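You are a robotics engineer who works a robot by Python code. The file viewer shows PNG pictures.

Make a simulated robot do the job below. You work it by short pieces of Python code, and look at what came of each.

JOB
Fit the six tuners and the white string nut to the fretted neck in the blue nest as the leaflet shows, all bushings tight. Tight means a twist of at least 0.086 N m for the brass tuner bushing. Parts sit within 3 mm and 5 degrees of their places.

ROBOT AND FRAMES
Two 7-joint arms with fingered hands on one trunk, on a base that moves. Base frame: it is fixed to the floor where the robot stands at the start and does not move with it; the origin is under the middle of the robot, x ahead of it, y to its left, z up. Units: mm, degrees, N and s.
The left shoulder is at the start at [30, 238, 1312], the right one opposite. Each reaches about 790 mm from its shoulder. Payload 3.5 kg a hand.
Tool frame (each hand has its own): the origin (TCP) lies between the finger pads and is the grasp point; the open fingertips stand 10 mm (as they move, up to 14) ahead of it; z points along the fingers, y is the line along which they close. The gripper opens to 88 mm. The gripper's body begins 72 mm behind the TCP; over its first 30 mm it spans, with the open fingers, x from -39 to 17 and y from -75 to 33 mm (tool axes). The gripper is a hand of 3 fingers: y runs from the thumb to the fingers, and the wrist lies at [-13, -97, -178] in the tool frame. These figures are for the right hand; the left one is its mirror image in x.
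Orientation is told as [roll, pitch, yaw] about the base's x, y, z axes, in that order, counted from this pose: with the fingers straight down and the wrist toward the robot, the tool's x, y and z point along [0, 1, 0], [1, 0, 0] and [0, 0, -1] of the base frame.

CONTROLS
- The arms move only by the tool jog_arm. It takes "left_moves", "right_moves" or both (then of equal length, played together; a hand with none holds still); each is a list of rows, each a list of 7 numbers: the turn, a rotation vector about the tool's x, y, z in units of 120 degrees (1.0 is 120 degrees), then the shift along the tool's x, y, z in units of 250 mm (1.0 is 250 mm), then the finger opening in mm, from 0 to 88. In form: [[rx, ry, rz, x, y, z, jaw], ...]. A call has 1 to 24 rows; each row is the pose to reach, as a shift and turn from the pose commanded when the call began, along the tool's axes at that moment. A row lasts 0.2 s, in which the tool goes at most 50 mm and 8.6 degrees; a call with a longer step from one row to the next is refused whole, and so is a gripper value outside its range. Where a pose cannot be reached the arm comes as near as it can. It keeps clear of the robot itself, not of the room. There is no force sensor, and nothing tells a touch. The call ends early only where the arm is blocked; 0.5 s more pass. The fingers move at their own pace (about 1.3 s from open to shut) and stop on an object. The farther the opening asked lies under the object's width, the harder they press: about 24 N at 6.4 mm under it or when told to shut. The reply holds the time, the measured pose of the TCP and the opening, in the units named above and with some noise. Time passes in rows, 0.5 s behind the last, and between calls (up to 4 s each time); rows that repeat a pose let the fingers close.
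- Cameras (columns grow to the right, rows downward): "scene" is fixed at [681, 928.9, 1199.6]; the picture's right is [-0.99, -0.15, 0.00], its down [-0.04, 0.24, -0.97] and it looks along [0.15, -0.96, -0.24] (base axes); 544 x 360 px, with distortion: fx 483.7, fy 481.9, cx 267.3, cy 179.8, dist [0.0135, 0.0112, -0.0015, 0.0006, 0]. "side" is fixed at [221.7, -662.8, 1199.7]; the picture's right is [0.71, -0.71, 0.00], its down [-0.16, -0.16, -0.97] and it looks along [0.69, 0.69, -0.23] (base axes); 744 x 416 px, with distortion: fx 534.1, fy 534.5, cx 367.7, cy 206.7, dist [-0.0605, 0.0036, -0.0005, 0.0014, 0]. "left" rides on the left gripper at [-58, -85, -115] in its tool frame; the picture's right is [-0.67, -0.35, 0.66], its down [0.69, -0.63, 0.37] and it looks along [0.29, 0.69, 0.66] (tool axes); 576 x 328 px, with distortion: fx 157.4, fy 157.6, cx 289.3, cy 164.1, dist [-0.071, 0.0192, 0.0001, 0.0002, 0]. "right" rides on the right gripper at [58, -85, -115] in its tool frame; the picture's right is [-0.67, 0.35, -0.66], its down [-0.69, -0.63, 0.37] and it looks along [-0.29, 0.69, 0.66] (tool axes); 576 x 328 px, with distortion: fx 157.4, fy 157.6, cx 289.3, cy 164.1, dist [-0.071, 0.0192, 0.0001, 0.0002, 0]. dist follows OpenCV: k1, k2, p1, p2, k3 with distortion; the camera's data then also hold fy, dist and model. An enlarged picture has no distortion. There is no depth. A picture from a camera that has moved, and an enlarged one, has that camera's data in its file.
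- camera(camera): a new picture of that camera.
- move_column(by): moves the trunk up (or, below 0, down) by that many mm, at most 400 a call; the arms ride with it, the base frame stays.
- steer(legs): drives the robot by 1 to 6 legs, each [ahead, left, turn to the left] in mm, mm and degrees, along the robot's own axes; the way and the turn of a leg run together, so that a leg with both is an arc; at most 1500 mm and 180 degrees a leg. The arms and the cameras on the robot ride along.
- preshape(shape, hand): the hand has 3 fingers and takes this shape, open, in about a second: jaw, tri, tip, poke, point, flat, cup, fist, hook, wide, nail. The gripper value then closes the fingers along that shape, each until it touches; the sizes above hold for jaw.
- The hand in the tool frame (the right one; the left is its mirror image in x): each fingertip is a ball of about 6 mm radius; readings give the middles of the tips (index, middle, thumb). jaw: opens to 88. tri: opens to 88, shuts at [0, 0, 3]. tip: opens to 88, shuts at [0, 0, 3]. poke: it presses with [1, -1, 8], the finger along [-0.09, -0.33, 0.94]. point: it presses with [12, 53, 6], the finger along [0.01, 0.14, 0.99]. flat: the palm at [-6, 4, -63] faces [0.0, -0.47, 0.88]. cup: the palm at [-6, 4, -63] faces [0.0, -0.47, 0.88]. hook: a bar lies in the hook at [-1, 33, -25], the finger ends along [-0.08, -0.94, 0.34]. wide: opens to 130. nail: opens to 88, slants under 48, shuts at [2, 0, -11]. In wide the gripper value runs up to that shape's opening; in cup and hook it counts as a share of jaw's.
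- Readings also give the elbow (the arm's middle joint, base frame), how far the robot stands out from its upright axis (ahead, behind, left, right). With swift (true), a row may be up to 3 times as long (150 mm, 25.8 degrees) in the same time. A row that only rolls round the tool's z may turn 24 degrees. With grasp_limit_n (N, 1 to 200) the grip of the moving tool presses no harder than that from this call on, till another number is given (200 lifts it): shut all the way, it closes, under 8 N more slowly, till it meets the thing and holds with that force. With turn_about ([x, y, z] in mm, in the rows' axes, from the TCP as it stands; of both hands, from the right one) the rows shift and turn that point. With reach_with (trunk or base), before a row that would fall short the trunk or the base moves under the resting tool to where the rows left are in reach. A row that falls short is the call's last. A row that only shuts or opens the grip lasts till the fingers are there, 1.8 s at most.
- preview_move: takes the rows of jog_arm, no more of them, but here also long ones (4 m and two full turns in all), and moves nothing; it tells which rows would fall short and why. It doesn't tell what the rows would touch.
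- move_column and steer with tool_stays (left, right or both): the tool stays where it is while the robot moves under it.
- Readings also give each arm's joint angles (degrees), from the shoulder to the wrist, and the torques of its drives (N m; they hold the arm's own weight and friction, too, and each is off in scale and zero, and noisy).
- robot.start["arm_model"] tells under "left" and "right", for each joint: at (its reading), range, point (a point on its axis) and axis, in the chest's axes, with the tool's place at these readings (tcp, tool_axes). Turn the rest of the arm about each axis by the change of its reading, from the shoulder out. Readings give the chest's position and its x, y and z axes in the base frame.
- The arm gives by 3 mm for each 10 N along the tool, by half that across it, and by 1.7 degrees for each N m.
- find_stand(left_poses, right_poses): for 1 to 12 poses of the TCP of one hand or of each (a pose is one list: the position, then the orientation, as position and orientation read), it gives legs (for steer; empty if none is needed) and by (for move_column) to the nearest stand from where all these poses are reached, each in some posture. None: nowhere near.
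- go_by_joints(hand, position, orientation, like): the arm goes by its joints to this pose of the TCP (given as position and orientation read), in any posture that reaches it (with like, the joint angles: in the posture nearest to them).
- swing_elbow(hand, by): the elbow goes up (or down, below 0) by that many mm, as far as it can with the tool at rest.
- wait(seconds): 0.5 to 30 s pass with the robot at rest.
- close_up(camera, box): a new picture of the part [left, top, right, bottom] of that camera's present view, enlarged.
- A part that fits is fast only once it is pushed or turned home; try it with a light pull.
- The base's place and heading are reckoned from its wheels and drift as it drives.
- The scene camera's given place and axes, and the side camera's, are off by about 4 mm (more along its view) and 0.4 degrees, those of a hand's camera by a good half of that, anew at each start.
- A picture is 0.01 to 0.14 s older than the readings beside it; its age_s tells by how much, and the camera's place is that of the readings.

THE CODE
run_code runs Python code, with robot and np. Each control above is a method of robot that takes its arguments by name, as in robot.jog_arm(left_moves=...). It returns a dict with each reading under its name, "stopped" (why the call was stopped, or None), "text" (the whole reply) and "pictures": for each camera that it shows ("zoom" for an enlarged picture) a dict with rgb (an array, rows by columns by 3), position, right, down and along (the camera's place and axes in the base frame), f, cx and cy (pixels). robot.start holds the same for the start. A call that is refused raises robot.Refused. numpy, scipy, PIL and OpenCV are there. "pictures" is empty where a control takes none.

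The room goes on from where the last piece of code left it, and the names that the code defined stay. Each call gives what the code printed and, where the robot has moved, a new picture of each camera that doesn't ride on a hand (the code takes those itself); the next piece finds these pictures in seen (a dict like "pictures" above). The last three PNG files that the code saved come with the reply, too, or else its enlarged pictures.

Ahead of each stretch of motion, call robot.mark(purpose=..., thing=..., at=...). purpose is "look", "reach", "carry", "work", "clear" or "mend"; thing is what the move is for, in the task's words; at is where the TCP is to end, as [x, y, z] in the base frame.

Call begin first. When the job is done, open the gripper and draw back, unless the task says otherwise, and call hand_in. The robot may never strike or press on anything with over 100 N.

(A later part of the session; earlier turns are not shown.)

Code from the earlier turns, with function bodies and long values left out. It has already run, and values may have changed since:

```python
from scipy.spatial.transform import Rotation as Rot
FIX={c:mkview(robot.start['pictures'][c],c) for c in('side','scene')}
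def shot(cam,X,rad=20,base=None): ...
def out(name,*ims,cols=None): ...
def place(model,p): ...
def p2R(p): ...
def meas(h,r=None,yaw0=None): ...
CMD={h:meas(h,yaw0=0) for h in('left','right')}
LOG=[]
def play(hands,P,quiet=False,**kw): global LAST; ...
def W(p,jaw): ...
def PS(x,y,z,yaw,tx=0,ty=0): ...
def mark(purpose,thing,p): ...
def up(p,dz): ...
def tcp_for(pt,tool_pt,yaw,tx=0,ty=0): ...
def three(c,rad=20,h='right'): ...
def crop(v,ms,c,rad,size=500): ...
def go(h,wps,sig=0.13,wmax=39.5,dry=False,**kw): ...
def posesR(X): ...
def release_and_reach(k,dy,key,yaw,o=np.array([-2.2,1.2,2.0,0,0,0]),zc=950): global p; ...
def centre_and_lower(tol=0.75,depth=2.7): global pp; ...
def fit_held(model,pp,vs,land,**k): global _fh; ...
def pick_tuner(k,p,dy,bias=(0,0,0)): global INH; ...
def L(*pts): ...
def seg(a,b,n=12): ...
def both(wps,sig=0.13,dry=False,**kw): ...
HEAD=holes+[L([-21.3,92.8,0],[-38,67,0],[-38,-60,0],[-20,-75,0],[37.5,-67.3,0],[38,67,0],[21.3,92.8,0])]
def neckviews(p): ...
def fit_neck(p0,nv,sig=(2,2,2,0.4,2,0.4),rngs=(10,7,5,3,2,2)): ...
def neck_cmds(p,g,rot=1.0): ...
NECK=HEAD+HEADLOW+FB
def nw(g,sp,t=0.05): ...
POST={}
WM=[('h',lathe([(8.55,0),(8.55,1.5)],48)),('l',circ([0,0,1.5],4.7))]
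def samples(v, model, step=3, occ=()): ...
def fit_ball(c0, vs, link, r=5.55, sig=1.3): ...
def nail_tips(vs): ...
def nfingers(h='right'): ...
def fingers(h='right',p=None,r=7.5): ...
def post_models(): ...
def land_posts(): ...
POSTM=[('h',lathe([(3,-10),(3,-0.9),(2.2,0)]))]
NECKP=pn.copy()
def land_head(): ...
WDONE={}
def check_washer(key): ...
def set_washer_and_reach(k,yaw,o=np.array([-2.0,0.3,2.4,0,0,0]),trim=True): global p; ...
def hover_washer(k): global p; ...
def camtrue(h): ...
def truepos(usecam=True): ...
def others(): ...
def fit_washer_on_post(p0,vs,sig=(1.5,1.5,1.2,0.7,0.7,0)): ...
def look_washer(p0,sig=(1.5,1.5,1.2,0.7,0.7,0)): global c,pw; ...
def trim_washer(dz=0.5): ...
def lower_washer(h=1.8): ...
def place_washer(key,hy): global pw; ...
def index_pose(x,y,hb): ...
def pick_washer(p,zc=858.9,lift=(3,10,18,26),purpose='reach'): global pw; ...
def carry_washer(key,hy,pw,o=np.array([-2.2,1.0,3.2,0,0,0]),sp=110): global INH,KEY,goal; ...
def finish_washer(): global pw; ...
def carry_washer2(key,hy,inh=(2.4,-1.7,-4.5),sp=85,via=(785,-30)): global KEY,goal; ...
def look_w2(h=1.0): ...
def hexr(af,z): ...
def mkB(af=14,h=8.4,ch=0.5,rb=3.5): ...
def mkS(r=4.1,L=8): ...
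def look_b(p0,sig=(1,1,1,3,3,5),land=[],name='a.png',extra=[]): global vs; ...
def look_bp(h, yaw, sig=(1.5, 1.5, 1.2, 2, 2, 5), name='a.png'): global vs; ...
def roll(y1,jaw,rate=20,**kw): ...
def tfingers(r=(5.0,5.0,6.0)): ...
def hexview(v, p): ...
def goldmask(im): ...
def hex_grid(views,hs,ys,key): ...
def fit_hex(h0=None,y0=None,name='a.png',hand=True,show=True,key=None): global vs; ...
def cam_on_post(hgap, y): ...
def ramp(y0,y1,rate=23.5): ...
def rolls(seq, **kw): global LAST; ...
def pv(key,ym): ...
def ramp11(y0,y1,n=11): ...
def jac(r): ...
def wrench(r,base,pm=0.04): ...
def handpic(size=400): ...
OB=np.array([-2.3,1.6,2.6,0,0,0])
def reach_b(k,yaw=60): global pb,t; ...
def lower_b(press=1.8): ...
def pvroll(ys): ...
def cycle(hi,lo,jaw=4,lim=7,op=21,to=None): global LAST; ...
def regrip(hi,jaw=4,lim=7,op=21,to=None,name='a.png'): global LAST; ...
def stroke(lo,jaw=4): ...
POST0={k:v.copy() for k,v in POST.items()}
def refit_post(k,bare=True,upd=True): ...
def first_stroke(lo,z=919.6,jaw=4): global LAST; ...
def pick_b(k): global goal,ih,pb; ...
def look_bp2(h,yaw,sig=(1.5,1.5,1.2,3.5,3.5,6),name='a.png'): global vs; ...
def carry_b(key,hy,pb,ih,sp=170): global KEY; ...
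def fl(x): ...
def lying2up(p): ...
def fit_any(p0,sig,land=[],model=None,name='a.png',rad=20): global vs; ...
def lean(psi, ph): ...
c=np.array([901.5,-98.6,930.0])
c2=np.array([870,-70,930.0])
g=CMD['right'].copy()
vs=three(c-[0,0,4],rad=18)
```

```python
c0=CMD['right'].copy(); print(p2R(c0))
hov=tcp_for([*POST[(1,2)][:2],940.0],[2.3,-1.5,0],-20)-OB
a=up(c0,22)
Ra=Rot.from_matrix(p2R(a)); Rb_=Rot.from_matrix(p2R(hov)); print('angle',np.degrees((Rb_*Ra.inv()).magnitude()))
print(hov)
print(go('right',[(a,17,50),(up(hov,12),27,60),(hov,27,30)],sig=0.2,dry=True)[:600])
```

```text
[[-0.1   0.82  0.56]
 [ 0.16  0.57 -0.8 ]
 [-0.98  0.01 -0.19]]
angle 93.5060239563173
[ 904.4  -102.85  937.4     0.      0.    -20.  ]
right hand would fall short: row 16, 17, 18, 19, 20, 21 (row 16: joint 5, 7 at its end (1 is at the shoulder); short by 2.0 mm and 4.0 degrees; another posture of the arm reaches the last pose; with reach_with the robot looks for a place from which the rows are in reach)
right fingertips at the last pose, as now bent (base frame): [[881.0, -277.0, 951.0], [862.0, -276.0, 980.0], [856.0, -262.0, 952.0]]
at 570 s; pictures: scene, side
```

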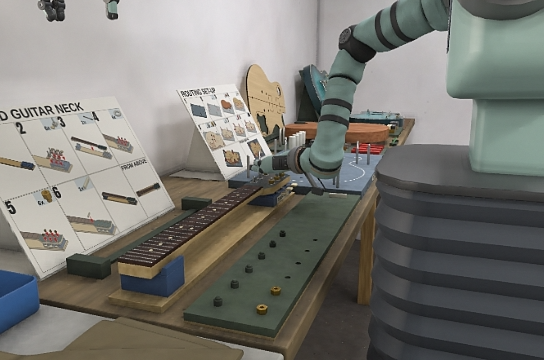

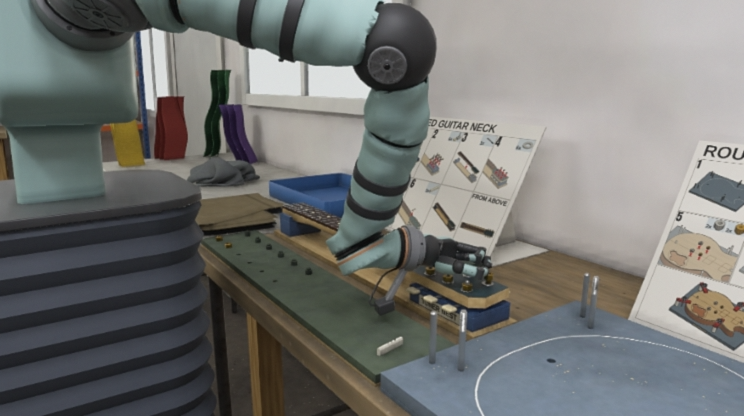

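```python
for l in LOG[-14:]:
    print(l[0],l[1].round(1),np.round(l[3]['right_joint angles']))
print([ (j['range']) for j in robot.start['arm_model']['right']['joints']] if 'joints' in robot.start['arm_model']['right'] else robot.start['arm_model']['right'].keys())
for ps in (35,20,50):
    m=up(hov,14); m[5]=ps
    print(ps,go('right',[(a,17,50),(m,27,60),(hov,27,30)],sig=0.2,dry=True)[:300])
```

```text
right [ 902.9 -100.3  943.8    2.    -1.2   84. ] [ 48.  61. -61.  59. 148. -78. -73.]
right [752.5  -4.7 885.4  41.2   8.   11. ] [  7.  71. -49. 101. 140. -18. -29.]
right [753.1  -5.6 872.6  41.2   8.   11. ] [  6.  68. -48.  98. 140. -20. -30.]
right [753.1  -5.6 886.6  41.2   8.   11. ] [  7.  71. -49. 101. 140. -19. -28.]
right [746.1  -5.6 892.6  29.4   5.7  11. ] [ 36.  81. -88. 113. 128.   9. -25.]
right [754.5  -2.6 875.4  29.4   6.   11.6] [ 34.  78. -85. 108. 126.   6. -23.]
right [753.5  -2.1 861.9  29.1   7.2  13.8] [ 29.  75. -79. 105. 124.   2. -22.]
right [753.5  -2.1 875.9  29.1   7.2  13.8] [ 32.  77. -83. 107. 124.   3. -22.]
right [772.1 -27.2 923.6 -63.  -28.1  24. ] [  73.   32. -138.  116.  125.  152. -155.]
right [ 908.2 -104.2  941.3  -60.6  -42.4   35. ] [  68.   54. -125.  100.  131.  100. -143.]
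right [ 909.1 -104.3  939.2  -64.7  -45.4   34.7] [  66.   51. -126.   97.  126.  107. -147.]
right [ 908.7 -103.7  935.2  -64.7  -45.4   34.7] [  66.   51. -126.   97.  126.  106. -147.]
right [ 908.  -103.2  932.2  -64.7  -45.4   34.7] [  66.   50. -125.   96.  126.  106. -147.]
right [ 908.  -103.2  932.2  -64.7  -45.4   34.7] [  66.   50. -125.   96.  126.  106. -147.]
dict_keys(['at', 'range', 'point', 'axis', 'slides', 'tcp', 'tool_axes', 'A', 'P'])
35 every row is in reach
right fingertips at the last pose, as now bent (base frame): [[881.0, -277.0, 951.0], [862.0, -276.0, 980.0], [856.0, -262.0, 952.0]]
20 right hand would fall short: row 20, 21, 22, 23, 24 (row 20: joint 3, 5 at its end (1 is at the shoulder); short by 1.0 mm and 6.0 degrees; another posture of the arm reaches the last pose; with reach_with the robot looks for a place from which the rows are in reach)
right fingertips at the last pos
50 every row is in reach
right fingertips at the last pose, as now bent (base frame): [[881.0, -277.0, 951.0], [862.0, -276.0, 980.0], [856.0, -262.0, 952.0]]
at 570 s; pictures: scene, side
```

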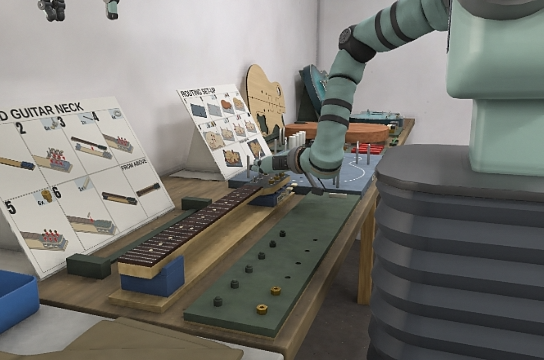

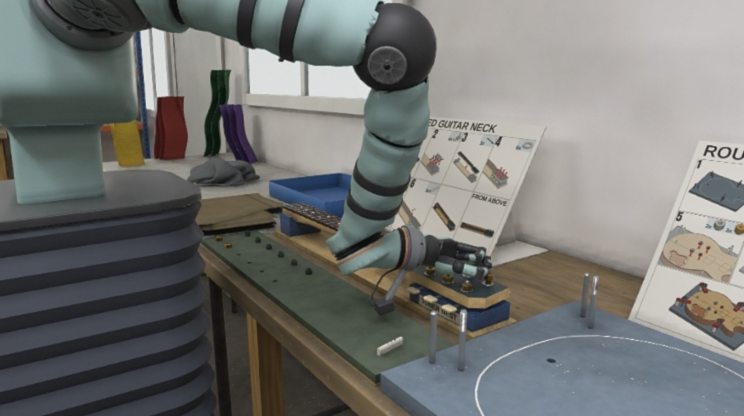

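```python
hov[2]=929
m=up(hov,20); m[5]=50; m2=up(hov,8); m2[5]=-12
wp=[(up(c0,16),17,45),(m,24,60),(m2,24,60),(hov,24,25)]
tx=go('right',wp,sig=0.2,wmax=34,dry=True); print(tx[:200])
if tx.startswith('every'):
    mark('mend','washer',hov+OB)
    r=go('right',wp,sig=0.2,wmax=34)
    print(r['right_fingertips'])
    c=np.r_[POST[(1,2)][:2],925]; vs=three(c,28)
    ims=check_washer((1,2))+check_washer((1,1))+check_washer((1,0))
    out('b.png',*ims,cols=6)
    out('a.png',*[crop(v,[],c,28,600) for v in vs])
```

```text
every row is in reach
right fingertips at the last pose, as now bent (base frame): [[881.0, -277.0, 942.0], [862.0, -276.0, 971.0], [856.0, -262.0, 943.0]]
t 577.8 right cmd [ 904.4  -102.85  929.      0.      0.    -20.  ] meas-cmd [-1.86  0.8   1.8   0.25 -0.2   0.1 ] open 24.6 elbow [ 580. -227. 1217.] q [ 36.  67. -58.  99.  49. -65.  95.]
[[2.4, 18.8, -10.3], [-6.4, -2.9, -38.2], [2.8, -19.0, -11.6]]
washer on (1, 2) [-1.23  0.4   0.02] inl 0.90
washer on (1, 1) [-1.03  0.93  0.06] inl 0.94
washer on (1, 0) [-0.53  1.16  0.01] inl 0.95
at 578 s; pictures: scene, side, a.png
```

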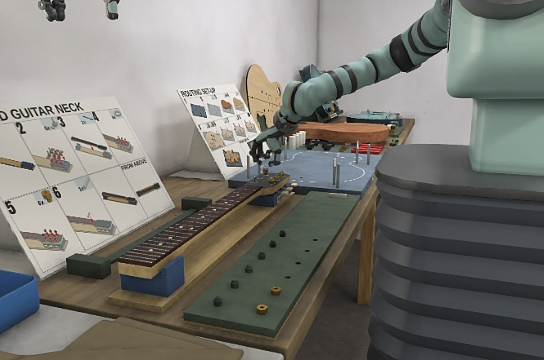

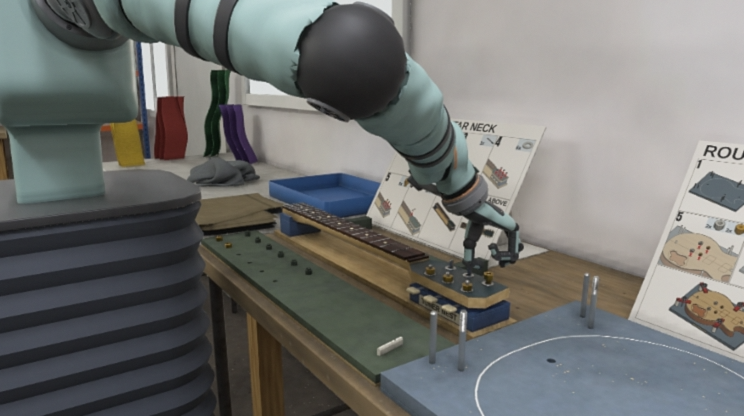

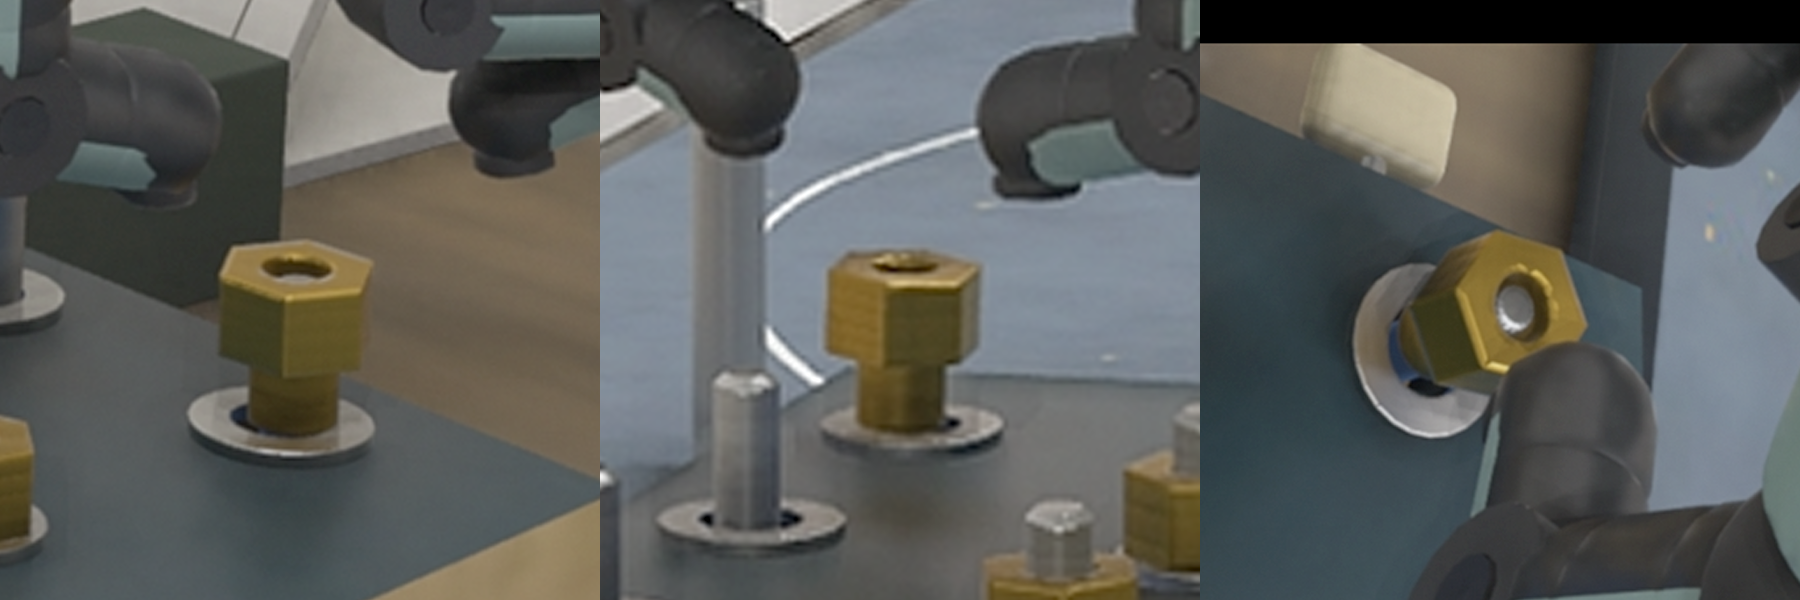

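```python
print(POST0); print(POST)
ims=refit_post((1,0),upd=False)+refit_post((1,1),upd=False)
L=[]
for k in [(1,0),(1,1),(1,2)]:
    c=np.r_[POST[k][:2],917]
    L+=[crop(shot(cam,c,14),[place(WM,WDONE[k]),place(POSTM,POST[k])],c,14,450) for cam in('side','scene')]
out('a.png',*[L[i] for i in (0,2,4,1,3,5)],cols=3)
```

```text
{(0, 0): array([857.66, -18.24, 926.73,   0.  ,   0.  ,   0.  ]), (0, 1): array([857.56, -58.36, 926.7 ,   0.  ,   0.  ,   0.  ]), (0, 2): array([857.71, -98.5 , 926.59,   0.  ,   0.  ,   0.  ]), (1, 0): array([901.76, -18.67, 926.71,   0.  ,   0.  ,   0.  ]), (1, 1): array([901.69, -58.27, 926.66,   0.  ,   0.  ,   0.  ]), (1, 2): array([901.53, -98.81, 926.67,   0.  ,   0.  ,   0.  ])}
{(0, 0): array([857.66, -18.24, 926.73,   0.  ,   0.  ,   0.  ]), (0, 1): array([857.56, -58.36, 926.7 ,   0.  ,   0.  ,   0.  ]), (0, 2): array([857.41, -98.47, 926.59,   0.  ,   0.  ,   0.  ]), (1, 0): array([901.89, -18.33, 926.71,   0.  ,   0.  ,   0.  ]), (1, 1): array([901.77, -58.43, 926.66,   0.  ,   0.  ,   0.  ]), (1, 2): array([901.48, -98.58, 926.67,   0.  ,   0.  ,   0.  ])}
post (1, 0) [0.12 0.33 0.07] sd [0.15 0.18] inl 0.80
post (1, 1) [ 0.01 -0.24 -0.  ] sd [0.17 0.19] inl 0.58
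at 578 s; pictures: a.png
```

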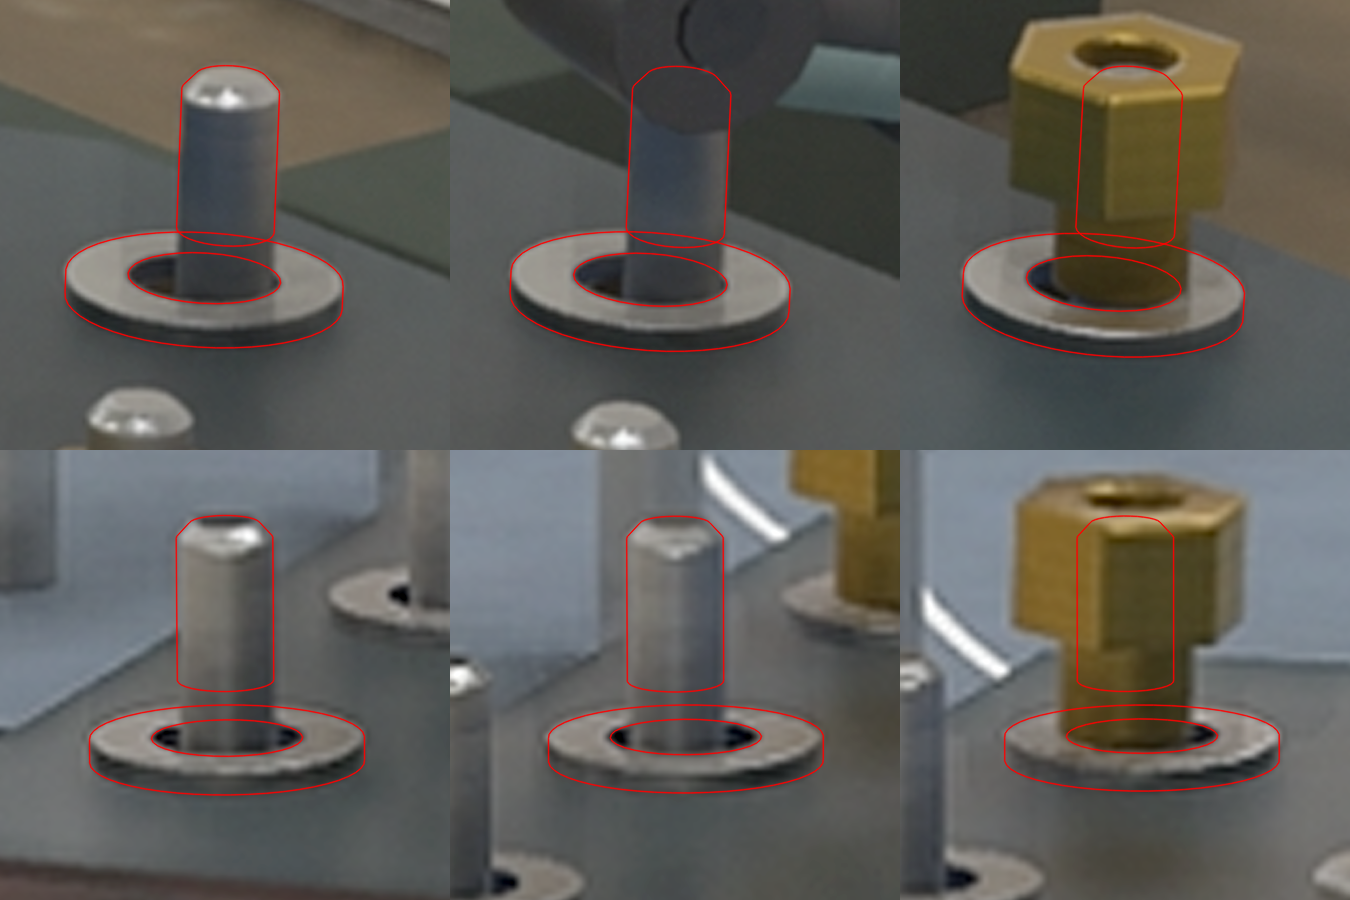

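```python
print(NECKP); print(len(HEAD),len(NECK))
c=np.array([880,-40,910.])
vv=[shot('side',c,75),shot('scene',c,55)]
out('a.png',*[crop(v,[place(HEAD,NECKP)],c,r_,900) for v,r_ in zip(vv,(85,55))])
```

```text
[879.95 -58.64 911.76   0.08   0.15  -0.1 ]
7 13
at 578 s; pictures: a.png
```

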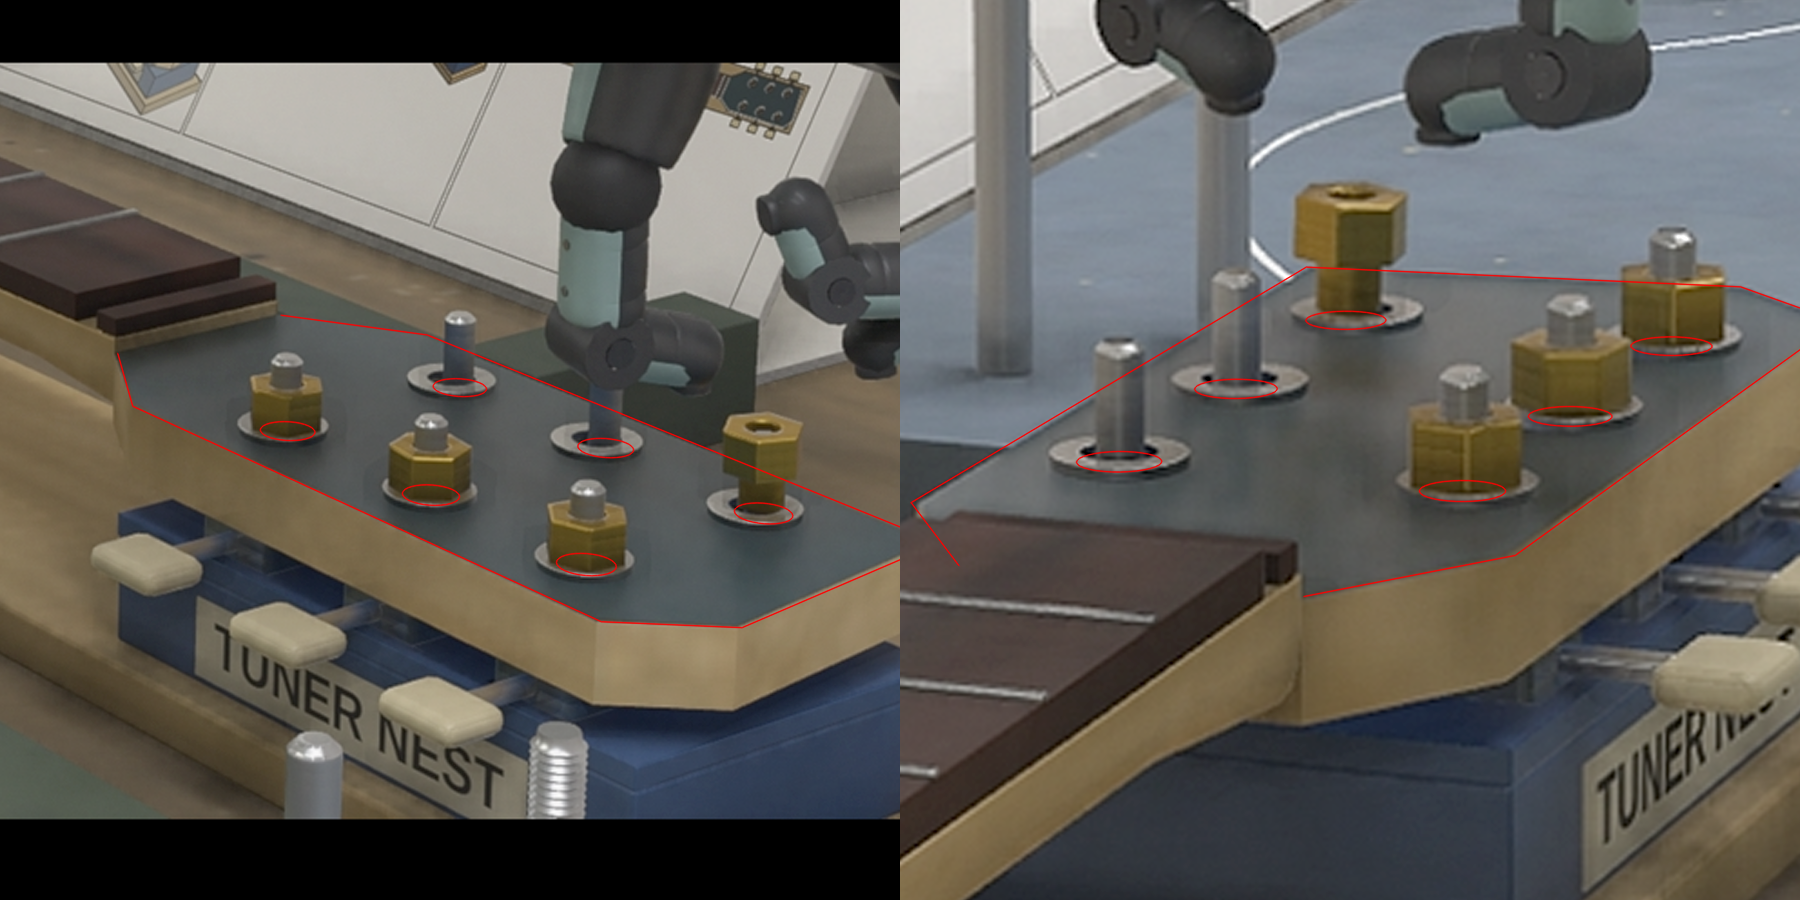

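```python
print(hexr(13,0).round(2))
KEY=(1,2)
g_,y_=fit_hex()
res=nail_tips(vs)
print('mid',(res[0]+res[1])/2, 'post',POST[KEY][:2], 'cmd',CMD['right'])
print(truepos(False))
```

```text
[[ 6.5   3.75  0.  ]
 [ 0.    7.51  0.  ]
 [-6.5   3.75  0.  ]
 [-6.5  -3.75  0.  ]
 [-0.   -7.51  0.  ]
 [ 6.5  -3.75  0.  ]
 [ 6.5   3.75  0.  ]]
grid h 7.00 y 55 | gap 7.01 yaw mod 60 5.2 inl 0.60 xy [-0.26  0.2 ] cam [-0.55 -0.73 -0.07] [(4, 0.55), (4, 0.49)]
tip 0 [ 919.98 -106.22  941.42] [-1.02  0.02  0.28] 0.54
tip 2 [886.4  -94.11 943.72] [ 0.81 -1.11  1.34] 0.42
mid [ 903.19 -100.17  942.57] post [901.48 -98.58] cmd [ 904.4  -102.85  929.      0.      0.    -20.  ]
[ 902.5  -101.03  931.77]
at 578 s; pictures: a.png
```

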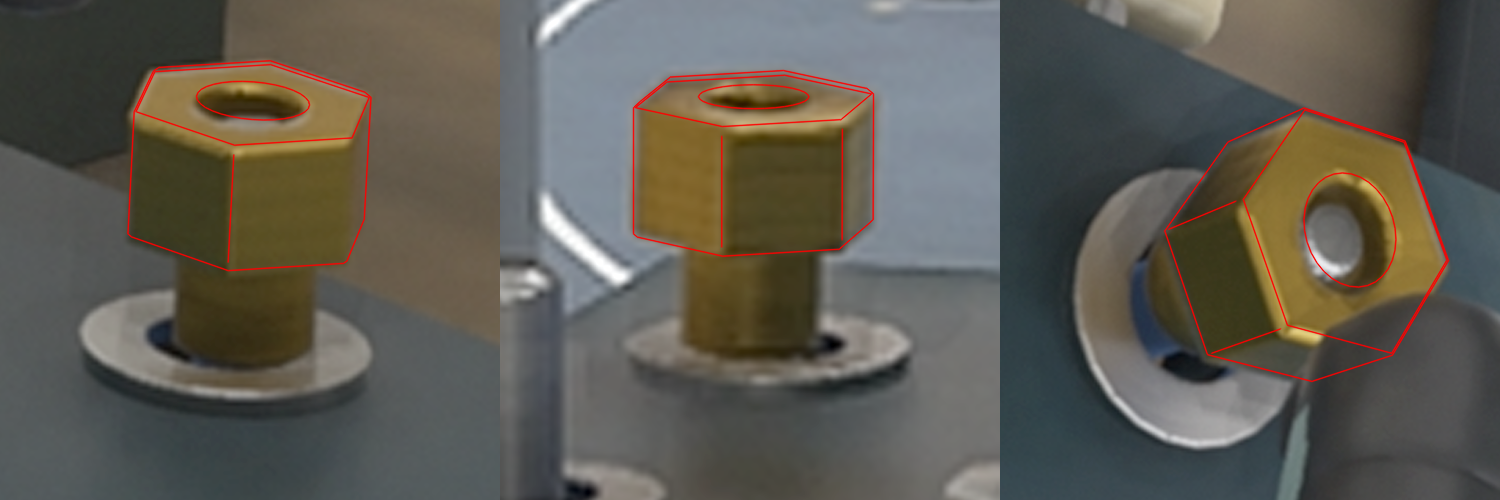

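```python
n=0
for l in LOG:
    r=l[3]
    if l[0]=='right' and 'right_fingertips' in r and r['right_fingertips'][1][2]<-25:
        n+=1
        if n%3==0: print(r['time'],l[1].round(1),r['right_opening'],r['right_fingertips'][0],r['right_fingertips'][2])
```

```text
163.7 [720.2 -12.3 859.2   0.    0.    0. ] 12.6 [2.4, 10.0, -10.0] [2.2, -14.3, -10.9]
169.3 [ 906.1 -102.1  905.8    0.7   -1.   -25.2] 8.8 [3.2, 8.6, -10.4] [1.8, -15.0, -11.0]
176.3 [703.5 -66.7 859.    0.    0.  -15. ] 10.3 [3.0, 8.1, -10.6] [2.1, -14.3, -10.9]
182.1 [904.  -62.1 904.4   0.   -1.3 -25.2] 9.7 [3.0, 8.1, -10.6] [2.6, -14.9, -11.4]
188.4 [721.7 145.6 868.9   0.    0.  -10. ] 26.0 [2.3, 19.5, -10.2] [2.0, -20.1, -11.2]
195.6 [905.7 -23.6 921.8  -3.   -2.  -25. ] 8.0 [3.1, 8.8, -9.9] [2.1, -13.2, -10.6]
200.4 [906.  -26.5 905.4  -3.   -2.  -25. ] 23.9 [1.7, 17.2, -10.5] [0.8, -20.5, -11.1]
207.6 [746.8 185.3 884.9   0.    0.  -45. ] 8.9 [3.2, 9.0, -10.0] [1.8, -14.5, -11.8]
218.0 [805.2 -46.2 895.7   0.    0.  -93. ] 26.9 [2.2, 19.0, -9.9] [2.4, -20.8, -12.4]
223.3 [804.8 -45.4 843.4   0.    0.  -93. ] 0.0 [3.0, 2.8, -9.6] [1.7, -6.3, -10.9]
229.9 [807.8  31.5 858.2   3.   -5.  -90. ] 77.4 [0.0, 45.8, 2.8] [0.0, -46.9, 1.8]
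238.9 [818.1  63.6 869.2   0.    0.  -90. ] 8.6 [3.0, 9.0, -10.1] [2.0, -15.1, -10.7]
248.9 [857.9  -6.7 904.4   0.    0.   55. ] 8.6 [3.4, 9.1, -9.2] [2.9, -13.7, -11.6]
253.6 [865.7 -19.7 906.6   0.    0.   55. ] 8.6 [3.4, 9.1, -9.2] [2.9, -13.7, -11.6]
263.1 [750.5 373.7 859.2   0.    0.   58. ] 10.0 [2.5, 8.2, -9.6] [2.2, -14.1, -11.7]
272.6 [763.1 134.5 868.9   0.    0.   28. ] 26.3 [2.3, 19.9, -10.3] [0.3, -20.7, -11.6]
281.9 [ 863.1 -101.3  925.     0.     0.    28. ] 8.0 [3.0, 9.4, -9.5] [1.5, -13.9, -11.5]
291.4 [736.  486.3 872.2   0.    0.   40. ] 27.1 [1.5, 19.3, -10.4] [2.1, -20.2, -11.9]
296.3 [731.5 481.8 868.2   0.    0.   40. ] 26.3 [1.1, 18.6, -9.9] [1.5, -20.1, -10.9]
304.4 [752. 165. 895.   0.   0.  33.] 8.6 [2.5, 8.6, -9.6] [1.4, -15.6, -11.0]
313.0 [863.9 -59.9 904.7   0.    0.   28. ] 22.1 [1.6, 16.9, -10.4] [2.1, -18.9, -10.8]
318.7 [907.4 -21.7 905.6   0.    0.   28. ] 3.9 [3.5, 6.9, -10.7] [1.7, -9.7, -11.9]
323.4 [909.2 -20.1 902.3   0.    0.   28. ] 20.1 [2.4, 14.6, -10.8] [1.7, -17.6, -12.1]
545.4 [753.1  -5.6 872.6  41.2   8.   11. ] 11.1 [0.1, 11.0, 3.3] [1.1, -11.8, 1.6]
551.7 [754.5  -2.6 875.4  29.4   6.   11.6] 27.3 [1.4, 17.7, -10.5] [1.4, -20.8, -11.0]
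560.7 [772.1 -27.2 923.6 -63.  -28.1  24. ] 5.6 [3.2, 7.3, -9.7] [1.6, -11.0, -11.1]
566.7 [ 908.7 -103.7  935.2  -64.7  -45.4   34.7] 4.7 [3.2, 7.3, -9.7] [2.3, -11.0, -12.2]
576.6 [ 904.4 -102.9  939.3    0.     0.     0.1] 24.6 [2.4, 18.8, -10.3] [2.8, -19.0, -11.6]
at 578 s; pictures: none, as the robot has not moved
```

```python
def centre_pose(key,yaw,o=(-2.0,1.1),z=903.9,bias=(0,0)):
    g=tcp_for(np.r_[POST[key][:2]+np.array(bias),0],[2.4,-2.2,0],yaw); g[:2]-=o; g[2]=z; return g
g=centre_pose((1,2),-35); print(g)
mark('mend','washer',g+OB)
r=go('right',[(up(g,16),20,30),(up(g,4),20,25),(g,20,12)],sig=0.1,grasp_limit_n=5)
print(r['right_fingertips'])
c=np.r_[POST[KEY][:2],917]; vs=three(c,22)
out('a.png',*[crop(v,[],c,20,600) for v in vs])
res=nail_tips(vs); print('mid',(res[0]+res[1])/2)
```

```text
[ 903.9 -102.9  903.9    0.     0.   -35. ]
t 579.7 right cmd [ 903.9 -102.9  903.9    0.     0.   -35. ] meas-cmd [-1.8  -0.56  2.6  -0.06 -0.08  0.2 ] open 21.8 elbow [ 594. -209. 1189.] q [ 36.  61. -58.  95.  48. -78. 112.]
[[2.0, 17.0, -10.9], [-8.2, -3.0, -40.8], [2.1, -17.3, -12.0]]
tip 0 [ 916.92 -109.15  917.74] [-0.27  2.36  0.31] 0.63
tip 2 [890.3  -90.85 919.65] [1.22 1.   1.18] 0.51
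mid [ 903.61 -100.    918.69]
at 580 s; pictures: scene, side, a.png
```

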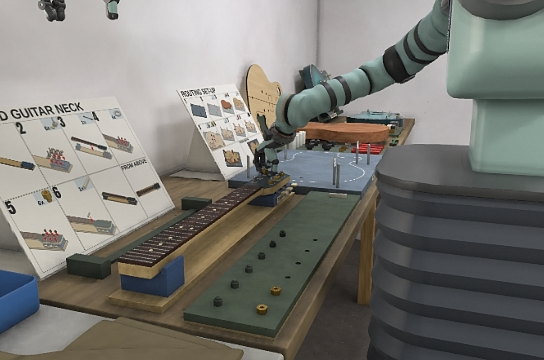

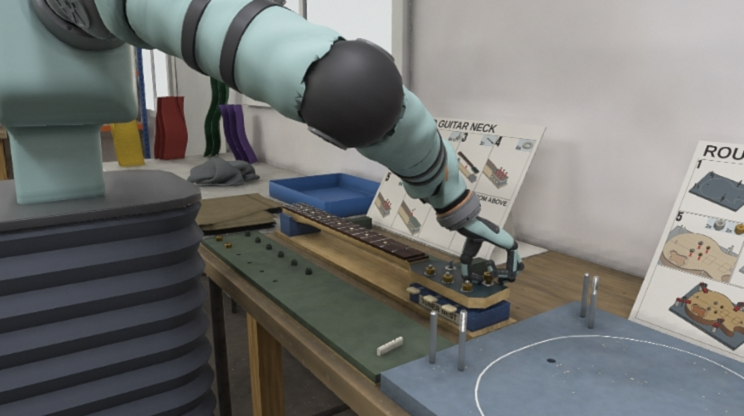

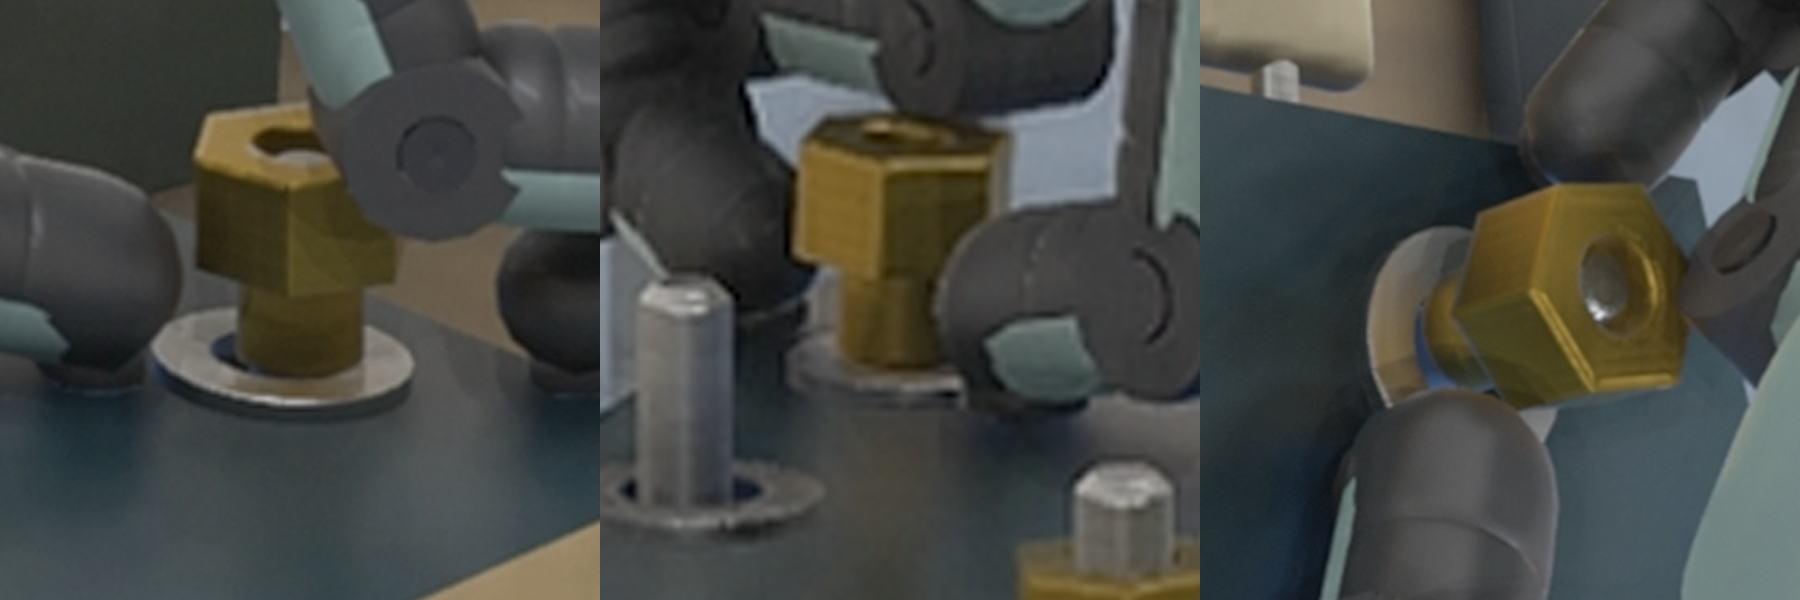

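```python
r=play(['right'],np.array([W(CMD['right'],12)]),grasp_limit_n=5)
print(r['right_fingertips'])
vs=three(c,22)
out('a.png',*[crop(v,[],c,20,600) for v in vs])
```

```text
t 581.2 right cmd [ 903.9 -102.9  903.9    0.     0.   -35. ] meas-cmd [-1.78 -0.15  2.9  -0.06 -0.08  0.2 ] open 11.7 elbow [ 594. -209. 1189.] q [ 36.  61. -58.  95.  48. -78. 112.]
[[2.9, 9.9, -10.4], [-8.0, -2.8, -45.3], [1.8, -13.5, -11.1]]
at 581 s; pictures: scene, side, a.png
```

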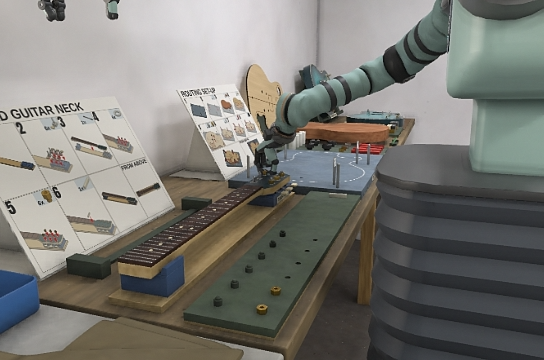

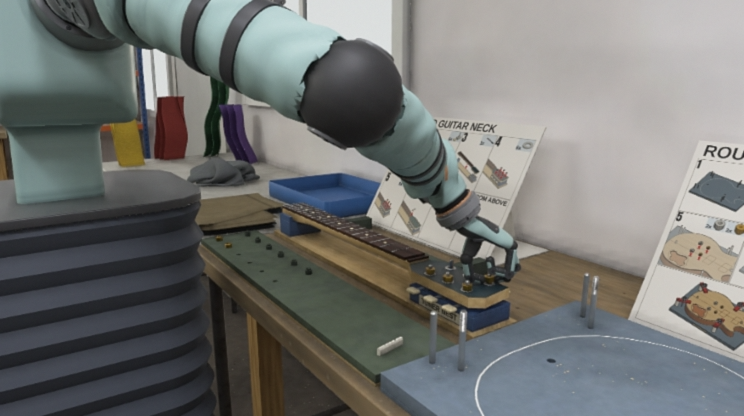

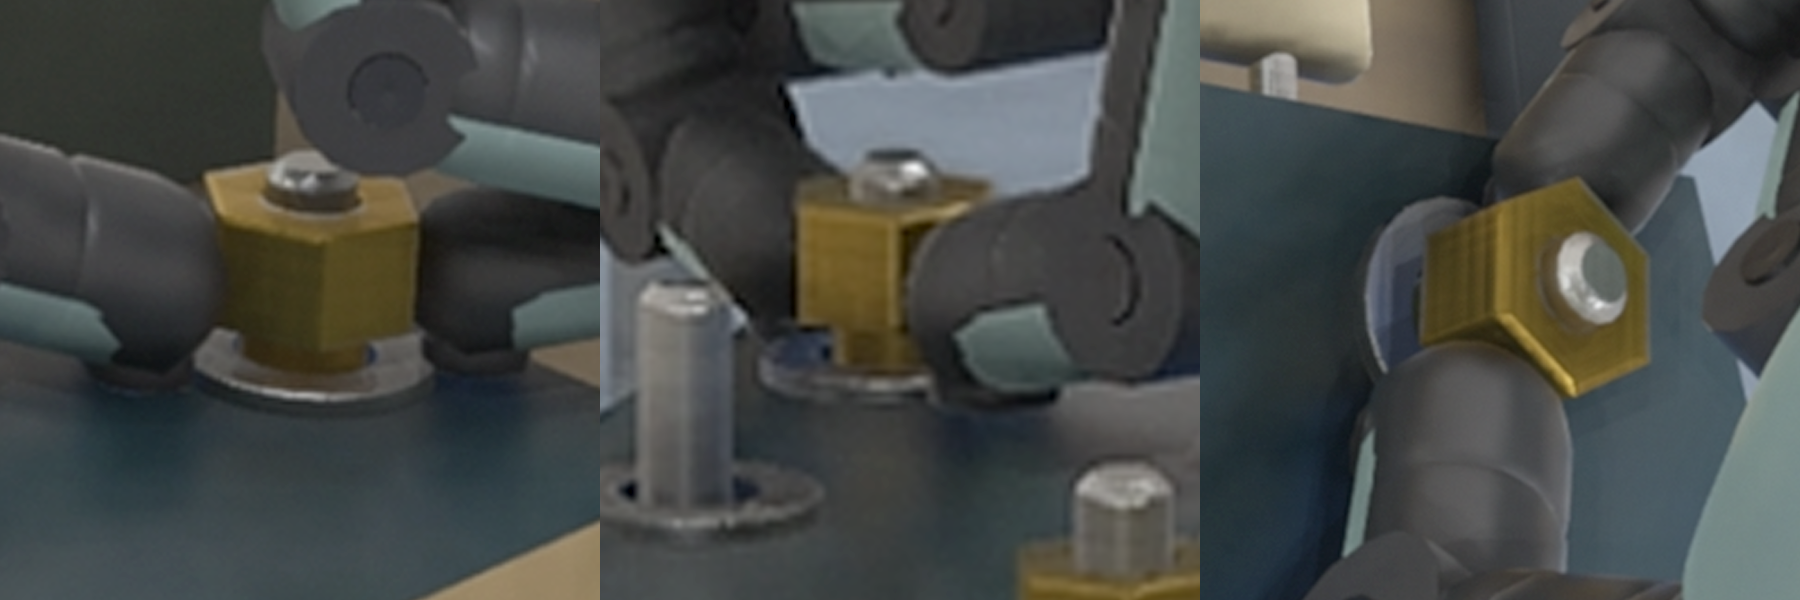

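```python
c0=CMD['right'].copy()
g=centre_pose((1,1),-42,o=(-1.7,0.9)); print(g)
mark('mend','washer',g+OB)
r=play(['right'],np.array([W(c0,20)]),quiet=True)
a=up(c0,23); b=up(g,23)
r=go('right',[(up(c0,12),20,40),(a,21,50),(b,21,70),(up(g,12),21,45),(up(g,3),21,30),(g,21,12)],sig=0.1)
print(r['right_fingertips'])
KEY=(1,1); c=np.r_[POST[KEY][:2],917]; vs=three(c,22)
out('a.png',*[crop(v,[],c,20,600) for v in vs])
res=nail_tips(vs); print('mid',(res[0]+res[1])/2-POST[KEY][:3])
```

```text
[903.5  -62.59 903.9    0.     0.   -42.  ]
t 584.9 right cmd [903.5  -62.59 903.9    0.     0.   -42.  ] meas-cmd [-2.61 -0.57  2.6   0.14  0.01  0.1 ] open 20.2 elbow [ 607. -187. 1169.] q [ 37.  54. -58.  96.  51. -92. 124.]
[[1.7, 16.8, -10.0], [-7.1, -3.0, -39.5], [1.6, -17.1, -10.6]]
tip 0 [914.59 -71.69 917.32] [0.06 1.44 0.85] 0.58
tip 2 [890.19 -49.77 919.08] [0.96 0.79 1.94] 0.45
mid [ 0.62 -2.3  -8.46]
at 585 s; pictures: scene, side, a.png
```

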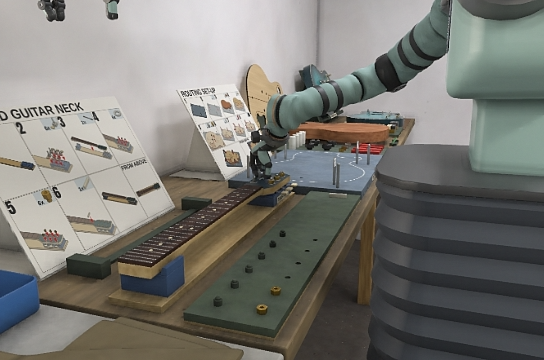

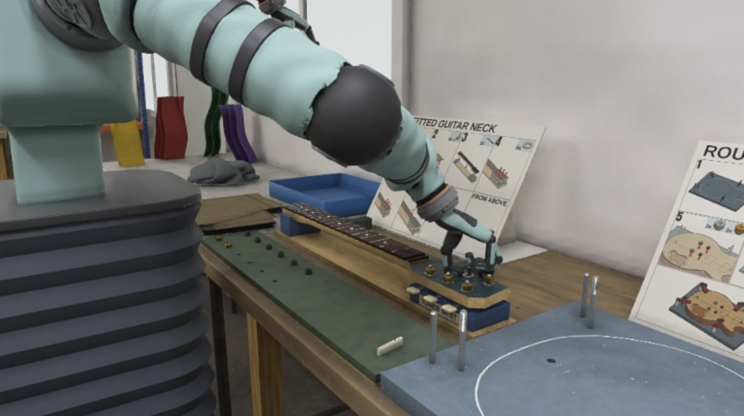

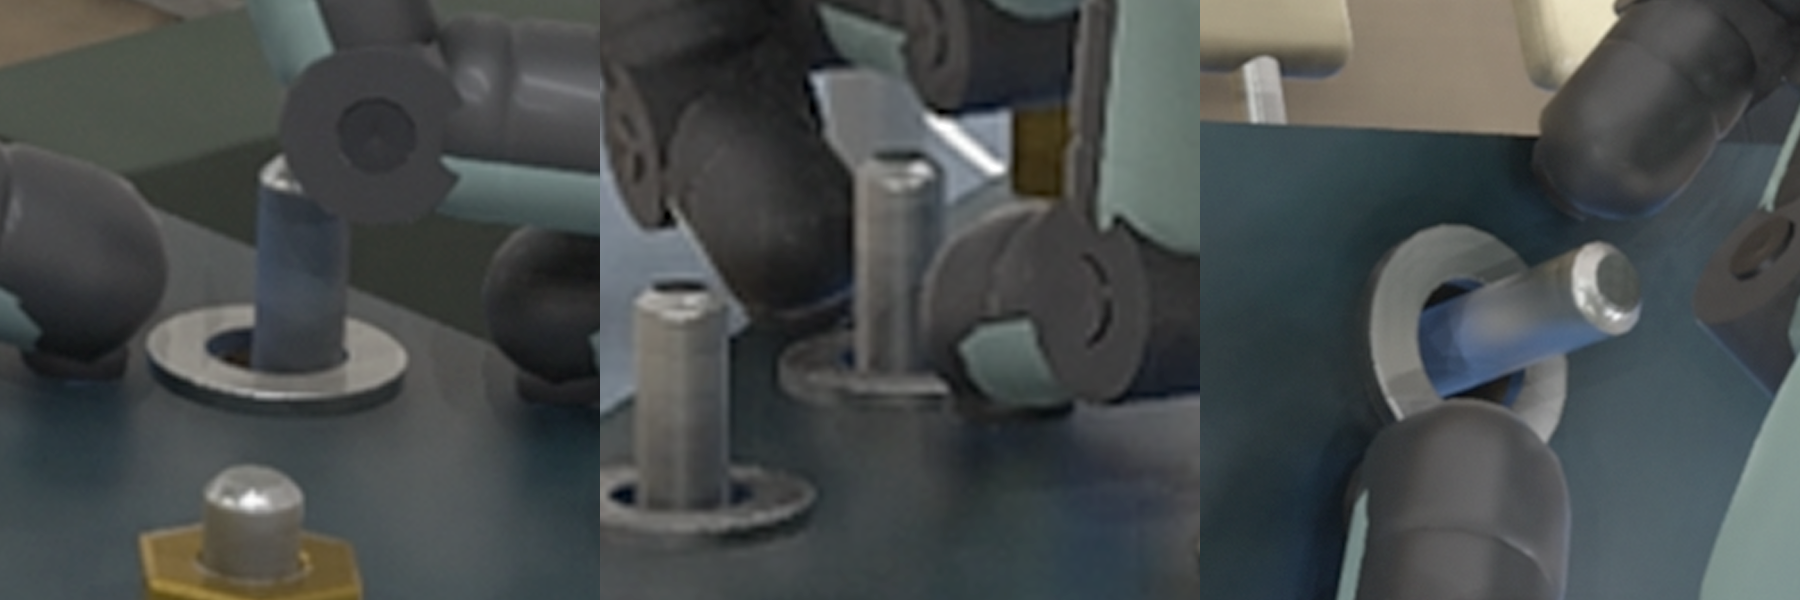

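```python
r=play(['right'],np.array([W(CMD['right'],13)]),grasp_limit_n=5)
print(r['right_fingertips'])
vs=three(c,22)
out('a.png',*[crop(v,[],c,20,600) for v in vs])
```

```text
t 586.2 right cmd [903.5  -62.59 903.9    0.     0.   -42.  ] meas-cmd [-2.69 -0.17  2.    0.14  0.01  0.1 ] open 13.5 elbow [ 607. -187. 1169.] q [ 37.  54. -58.  96.  51. -92. 124.]
[[1.6, 10.6, -11.1], [-6.8, -3.5, -40.3], [2.6, -12.8, -11.5]]
at 586 s; pictures: scene, side, a.png
```

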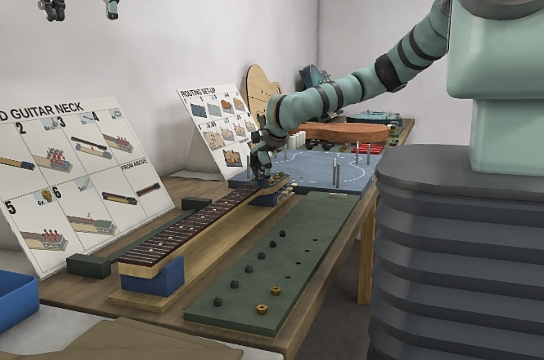

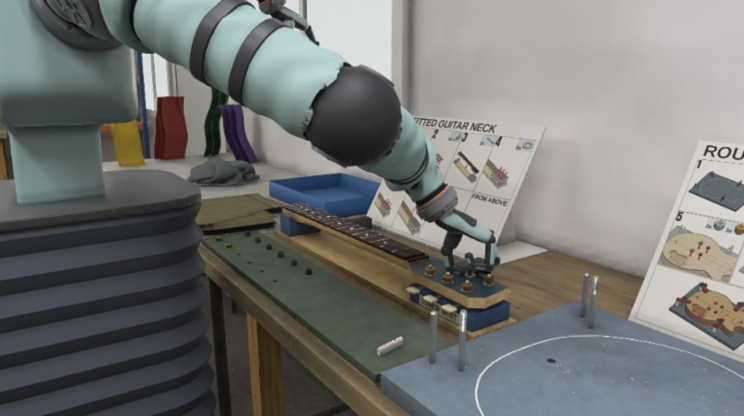

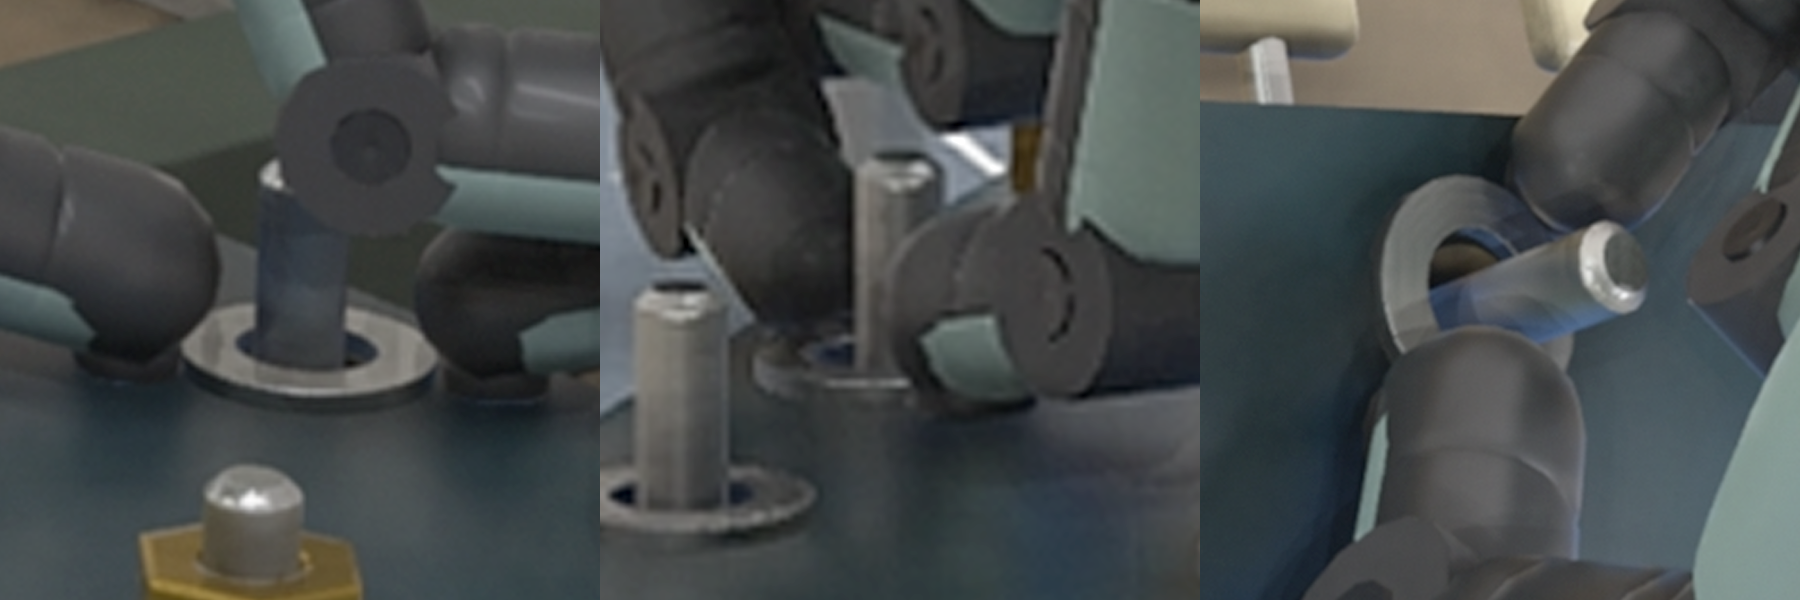

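```python
c0=CMD['right'].copy(); g=c0.copy(); g[:2]+=[-0.7,-0.7]
r=play(['right'],np.array([W(c0,9),W(c0*0.5+g*0.5,9),W(g,9)]),grasp_limit_n=4)
print(r['right_fingertips'])
vs=three(c,22)
out('a.png',*[crop(v,[place(WM,PS(*POST[KEY][:2],911.8,0))] if v.cam in FIX else [],c,20,600) for v in vs])
```

```text
t 587.7 right cmd [902.8  -63.29 903.9    0.     0.   -42.  ] meas-cmd [-1.94 -0.28  3.8   0.14  0.01  0.1 ] open 11.4 elbow [ 611. -186. 1171.] q [ 37.  54. -58.  96.  51. -92. 124.]
[[1.6, 10.6, -11.1], [-7.5, -2.5, -45.1], [2.6, -12.0, -10.7]]
at 588 s; pictures: scene, side, a.png
```

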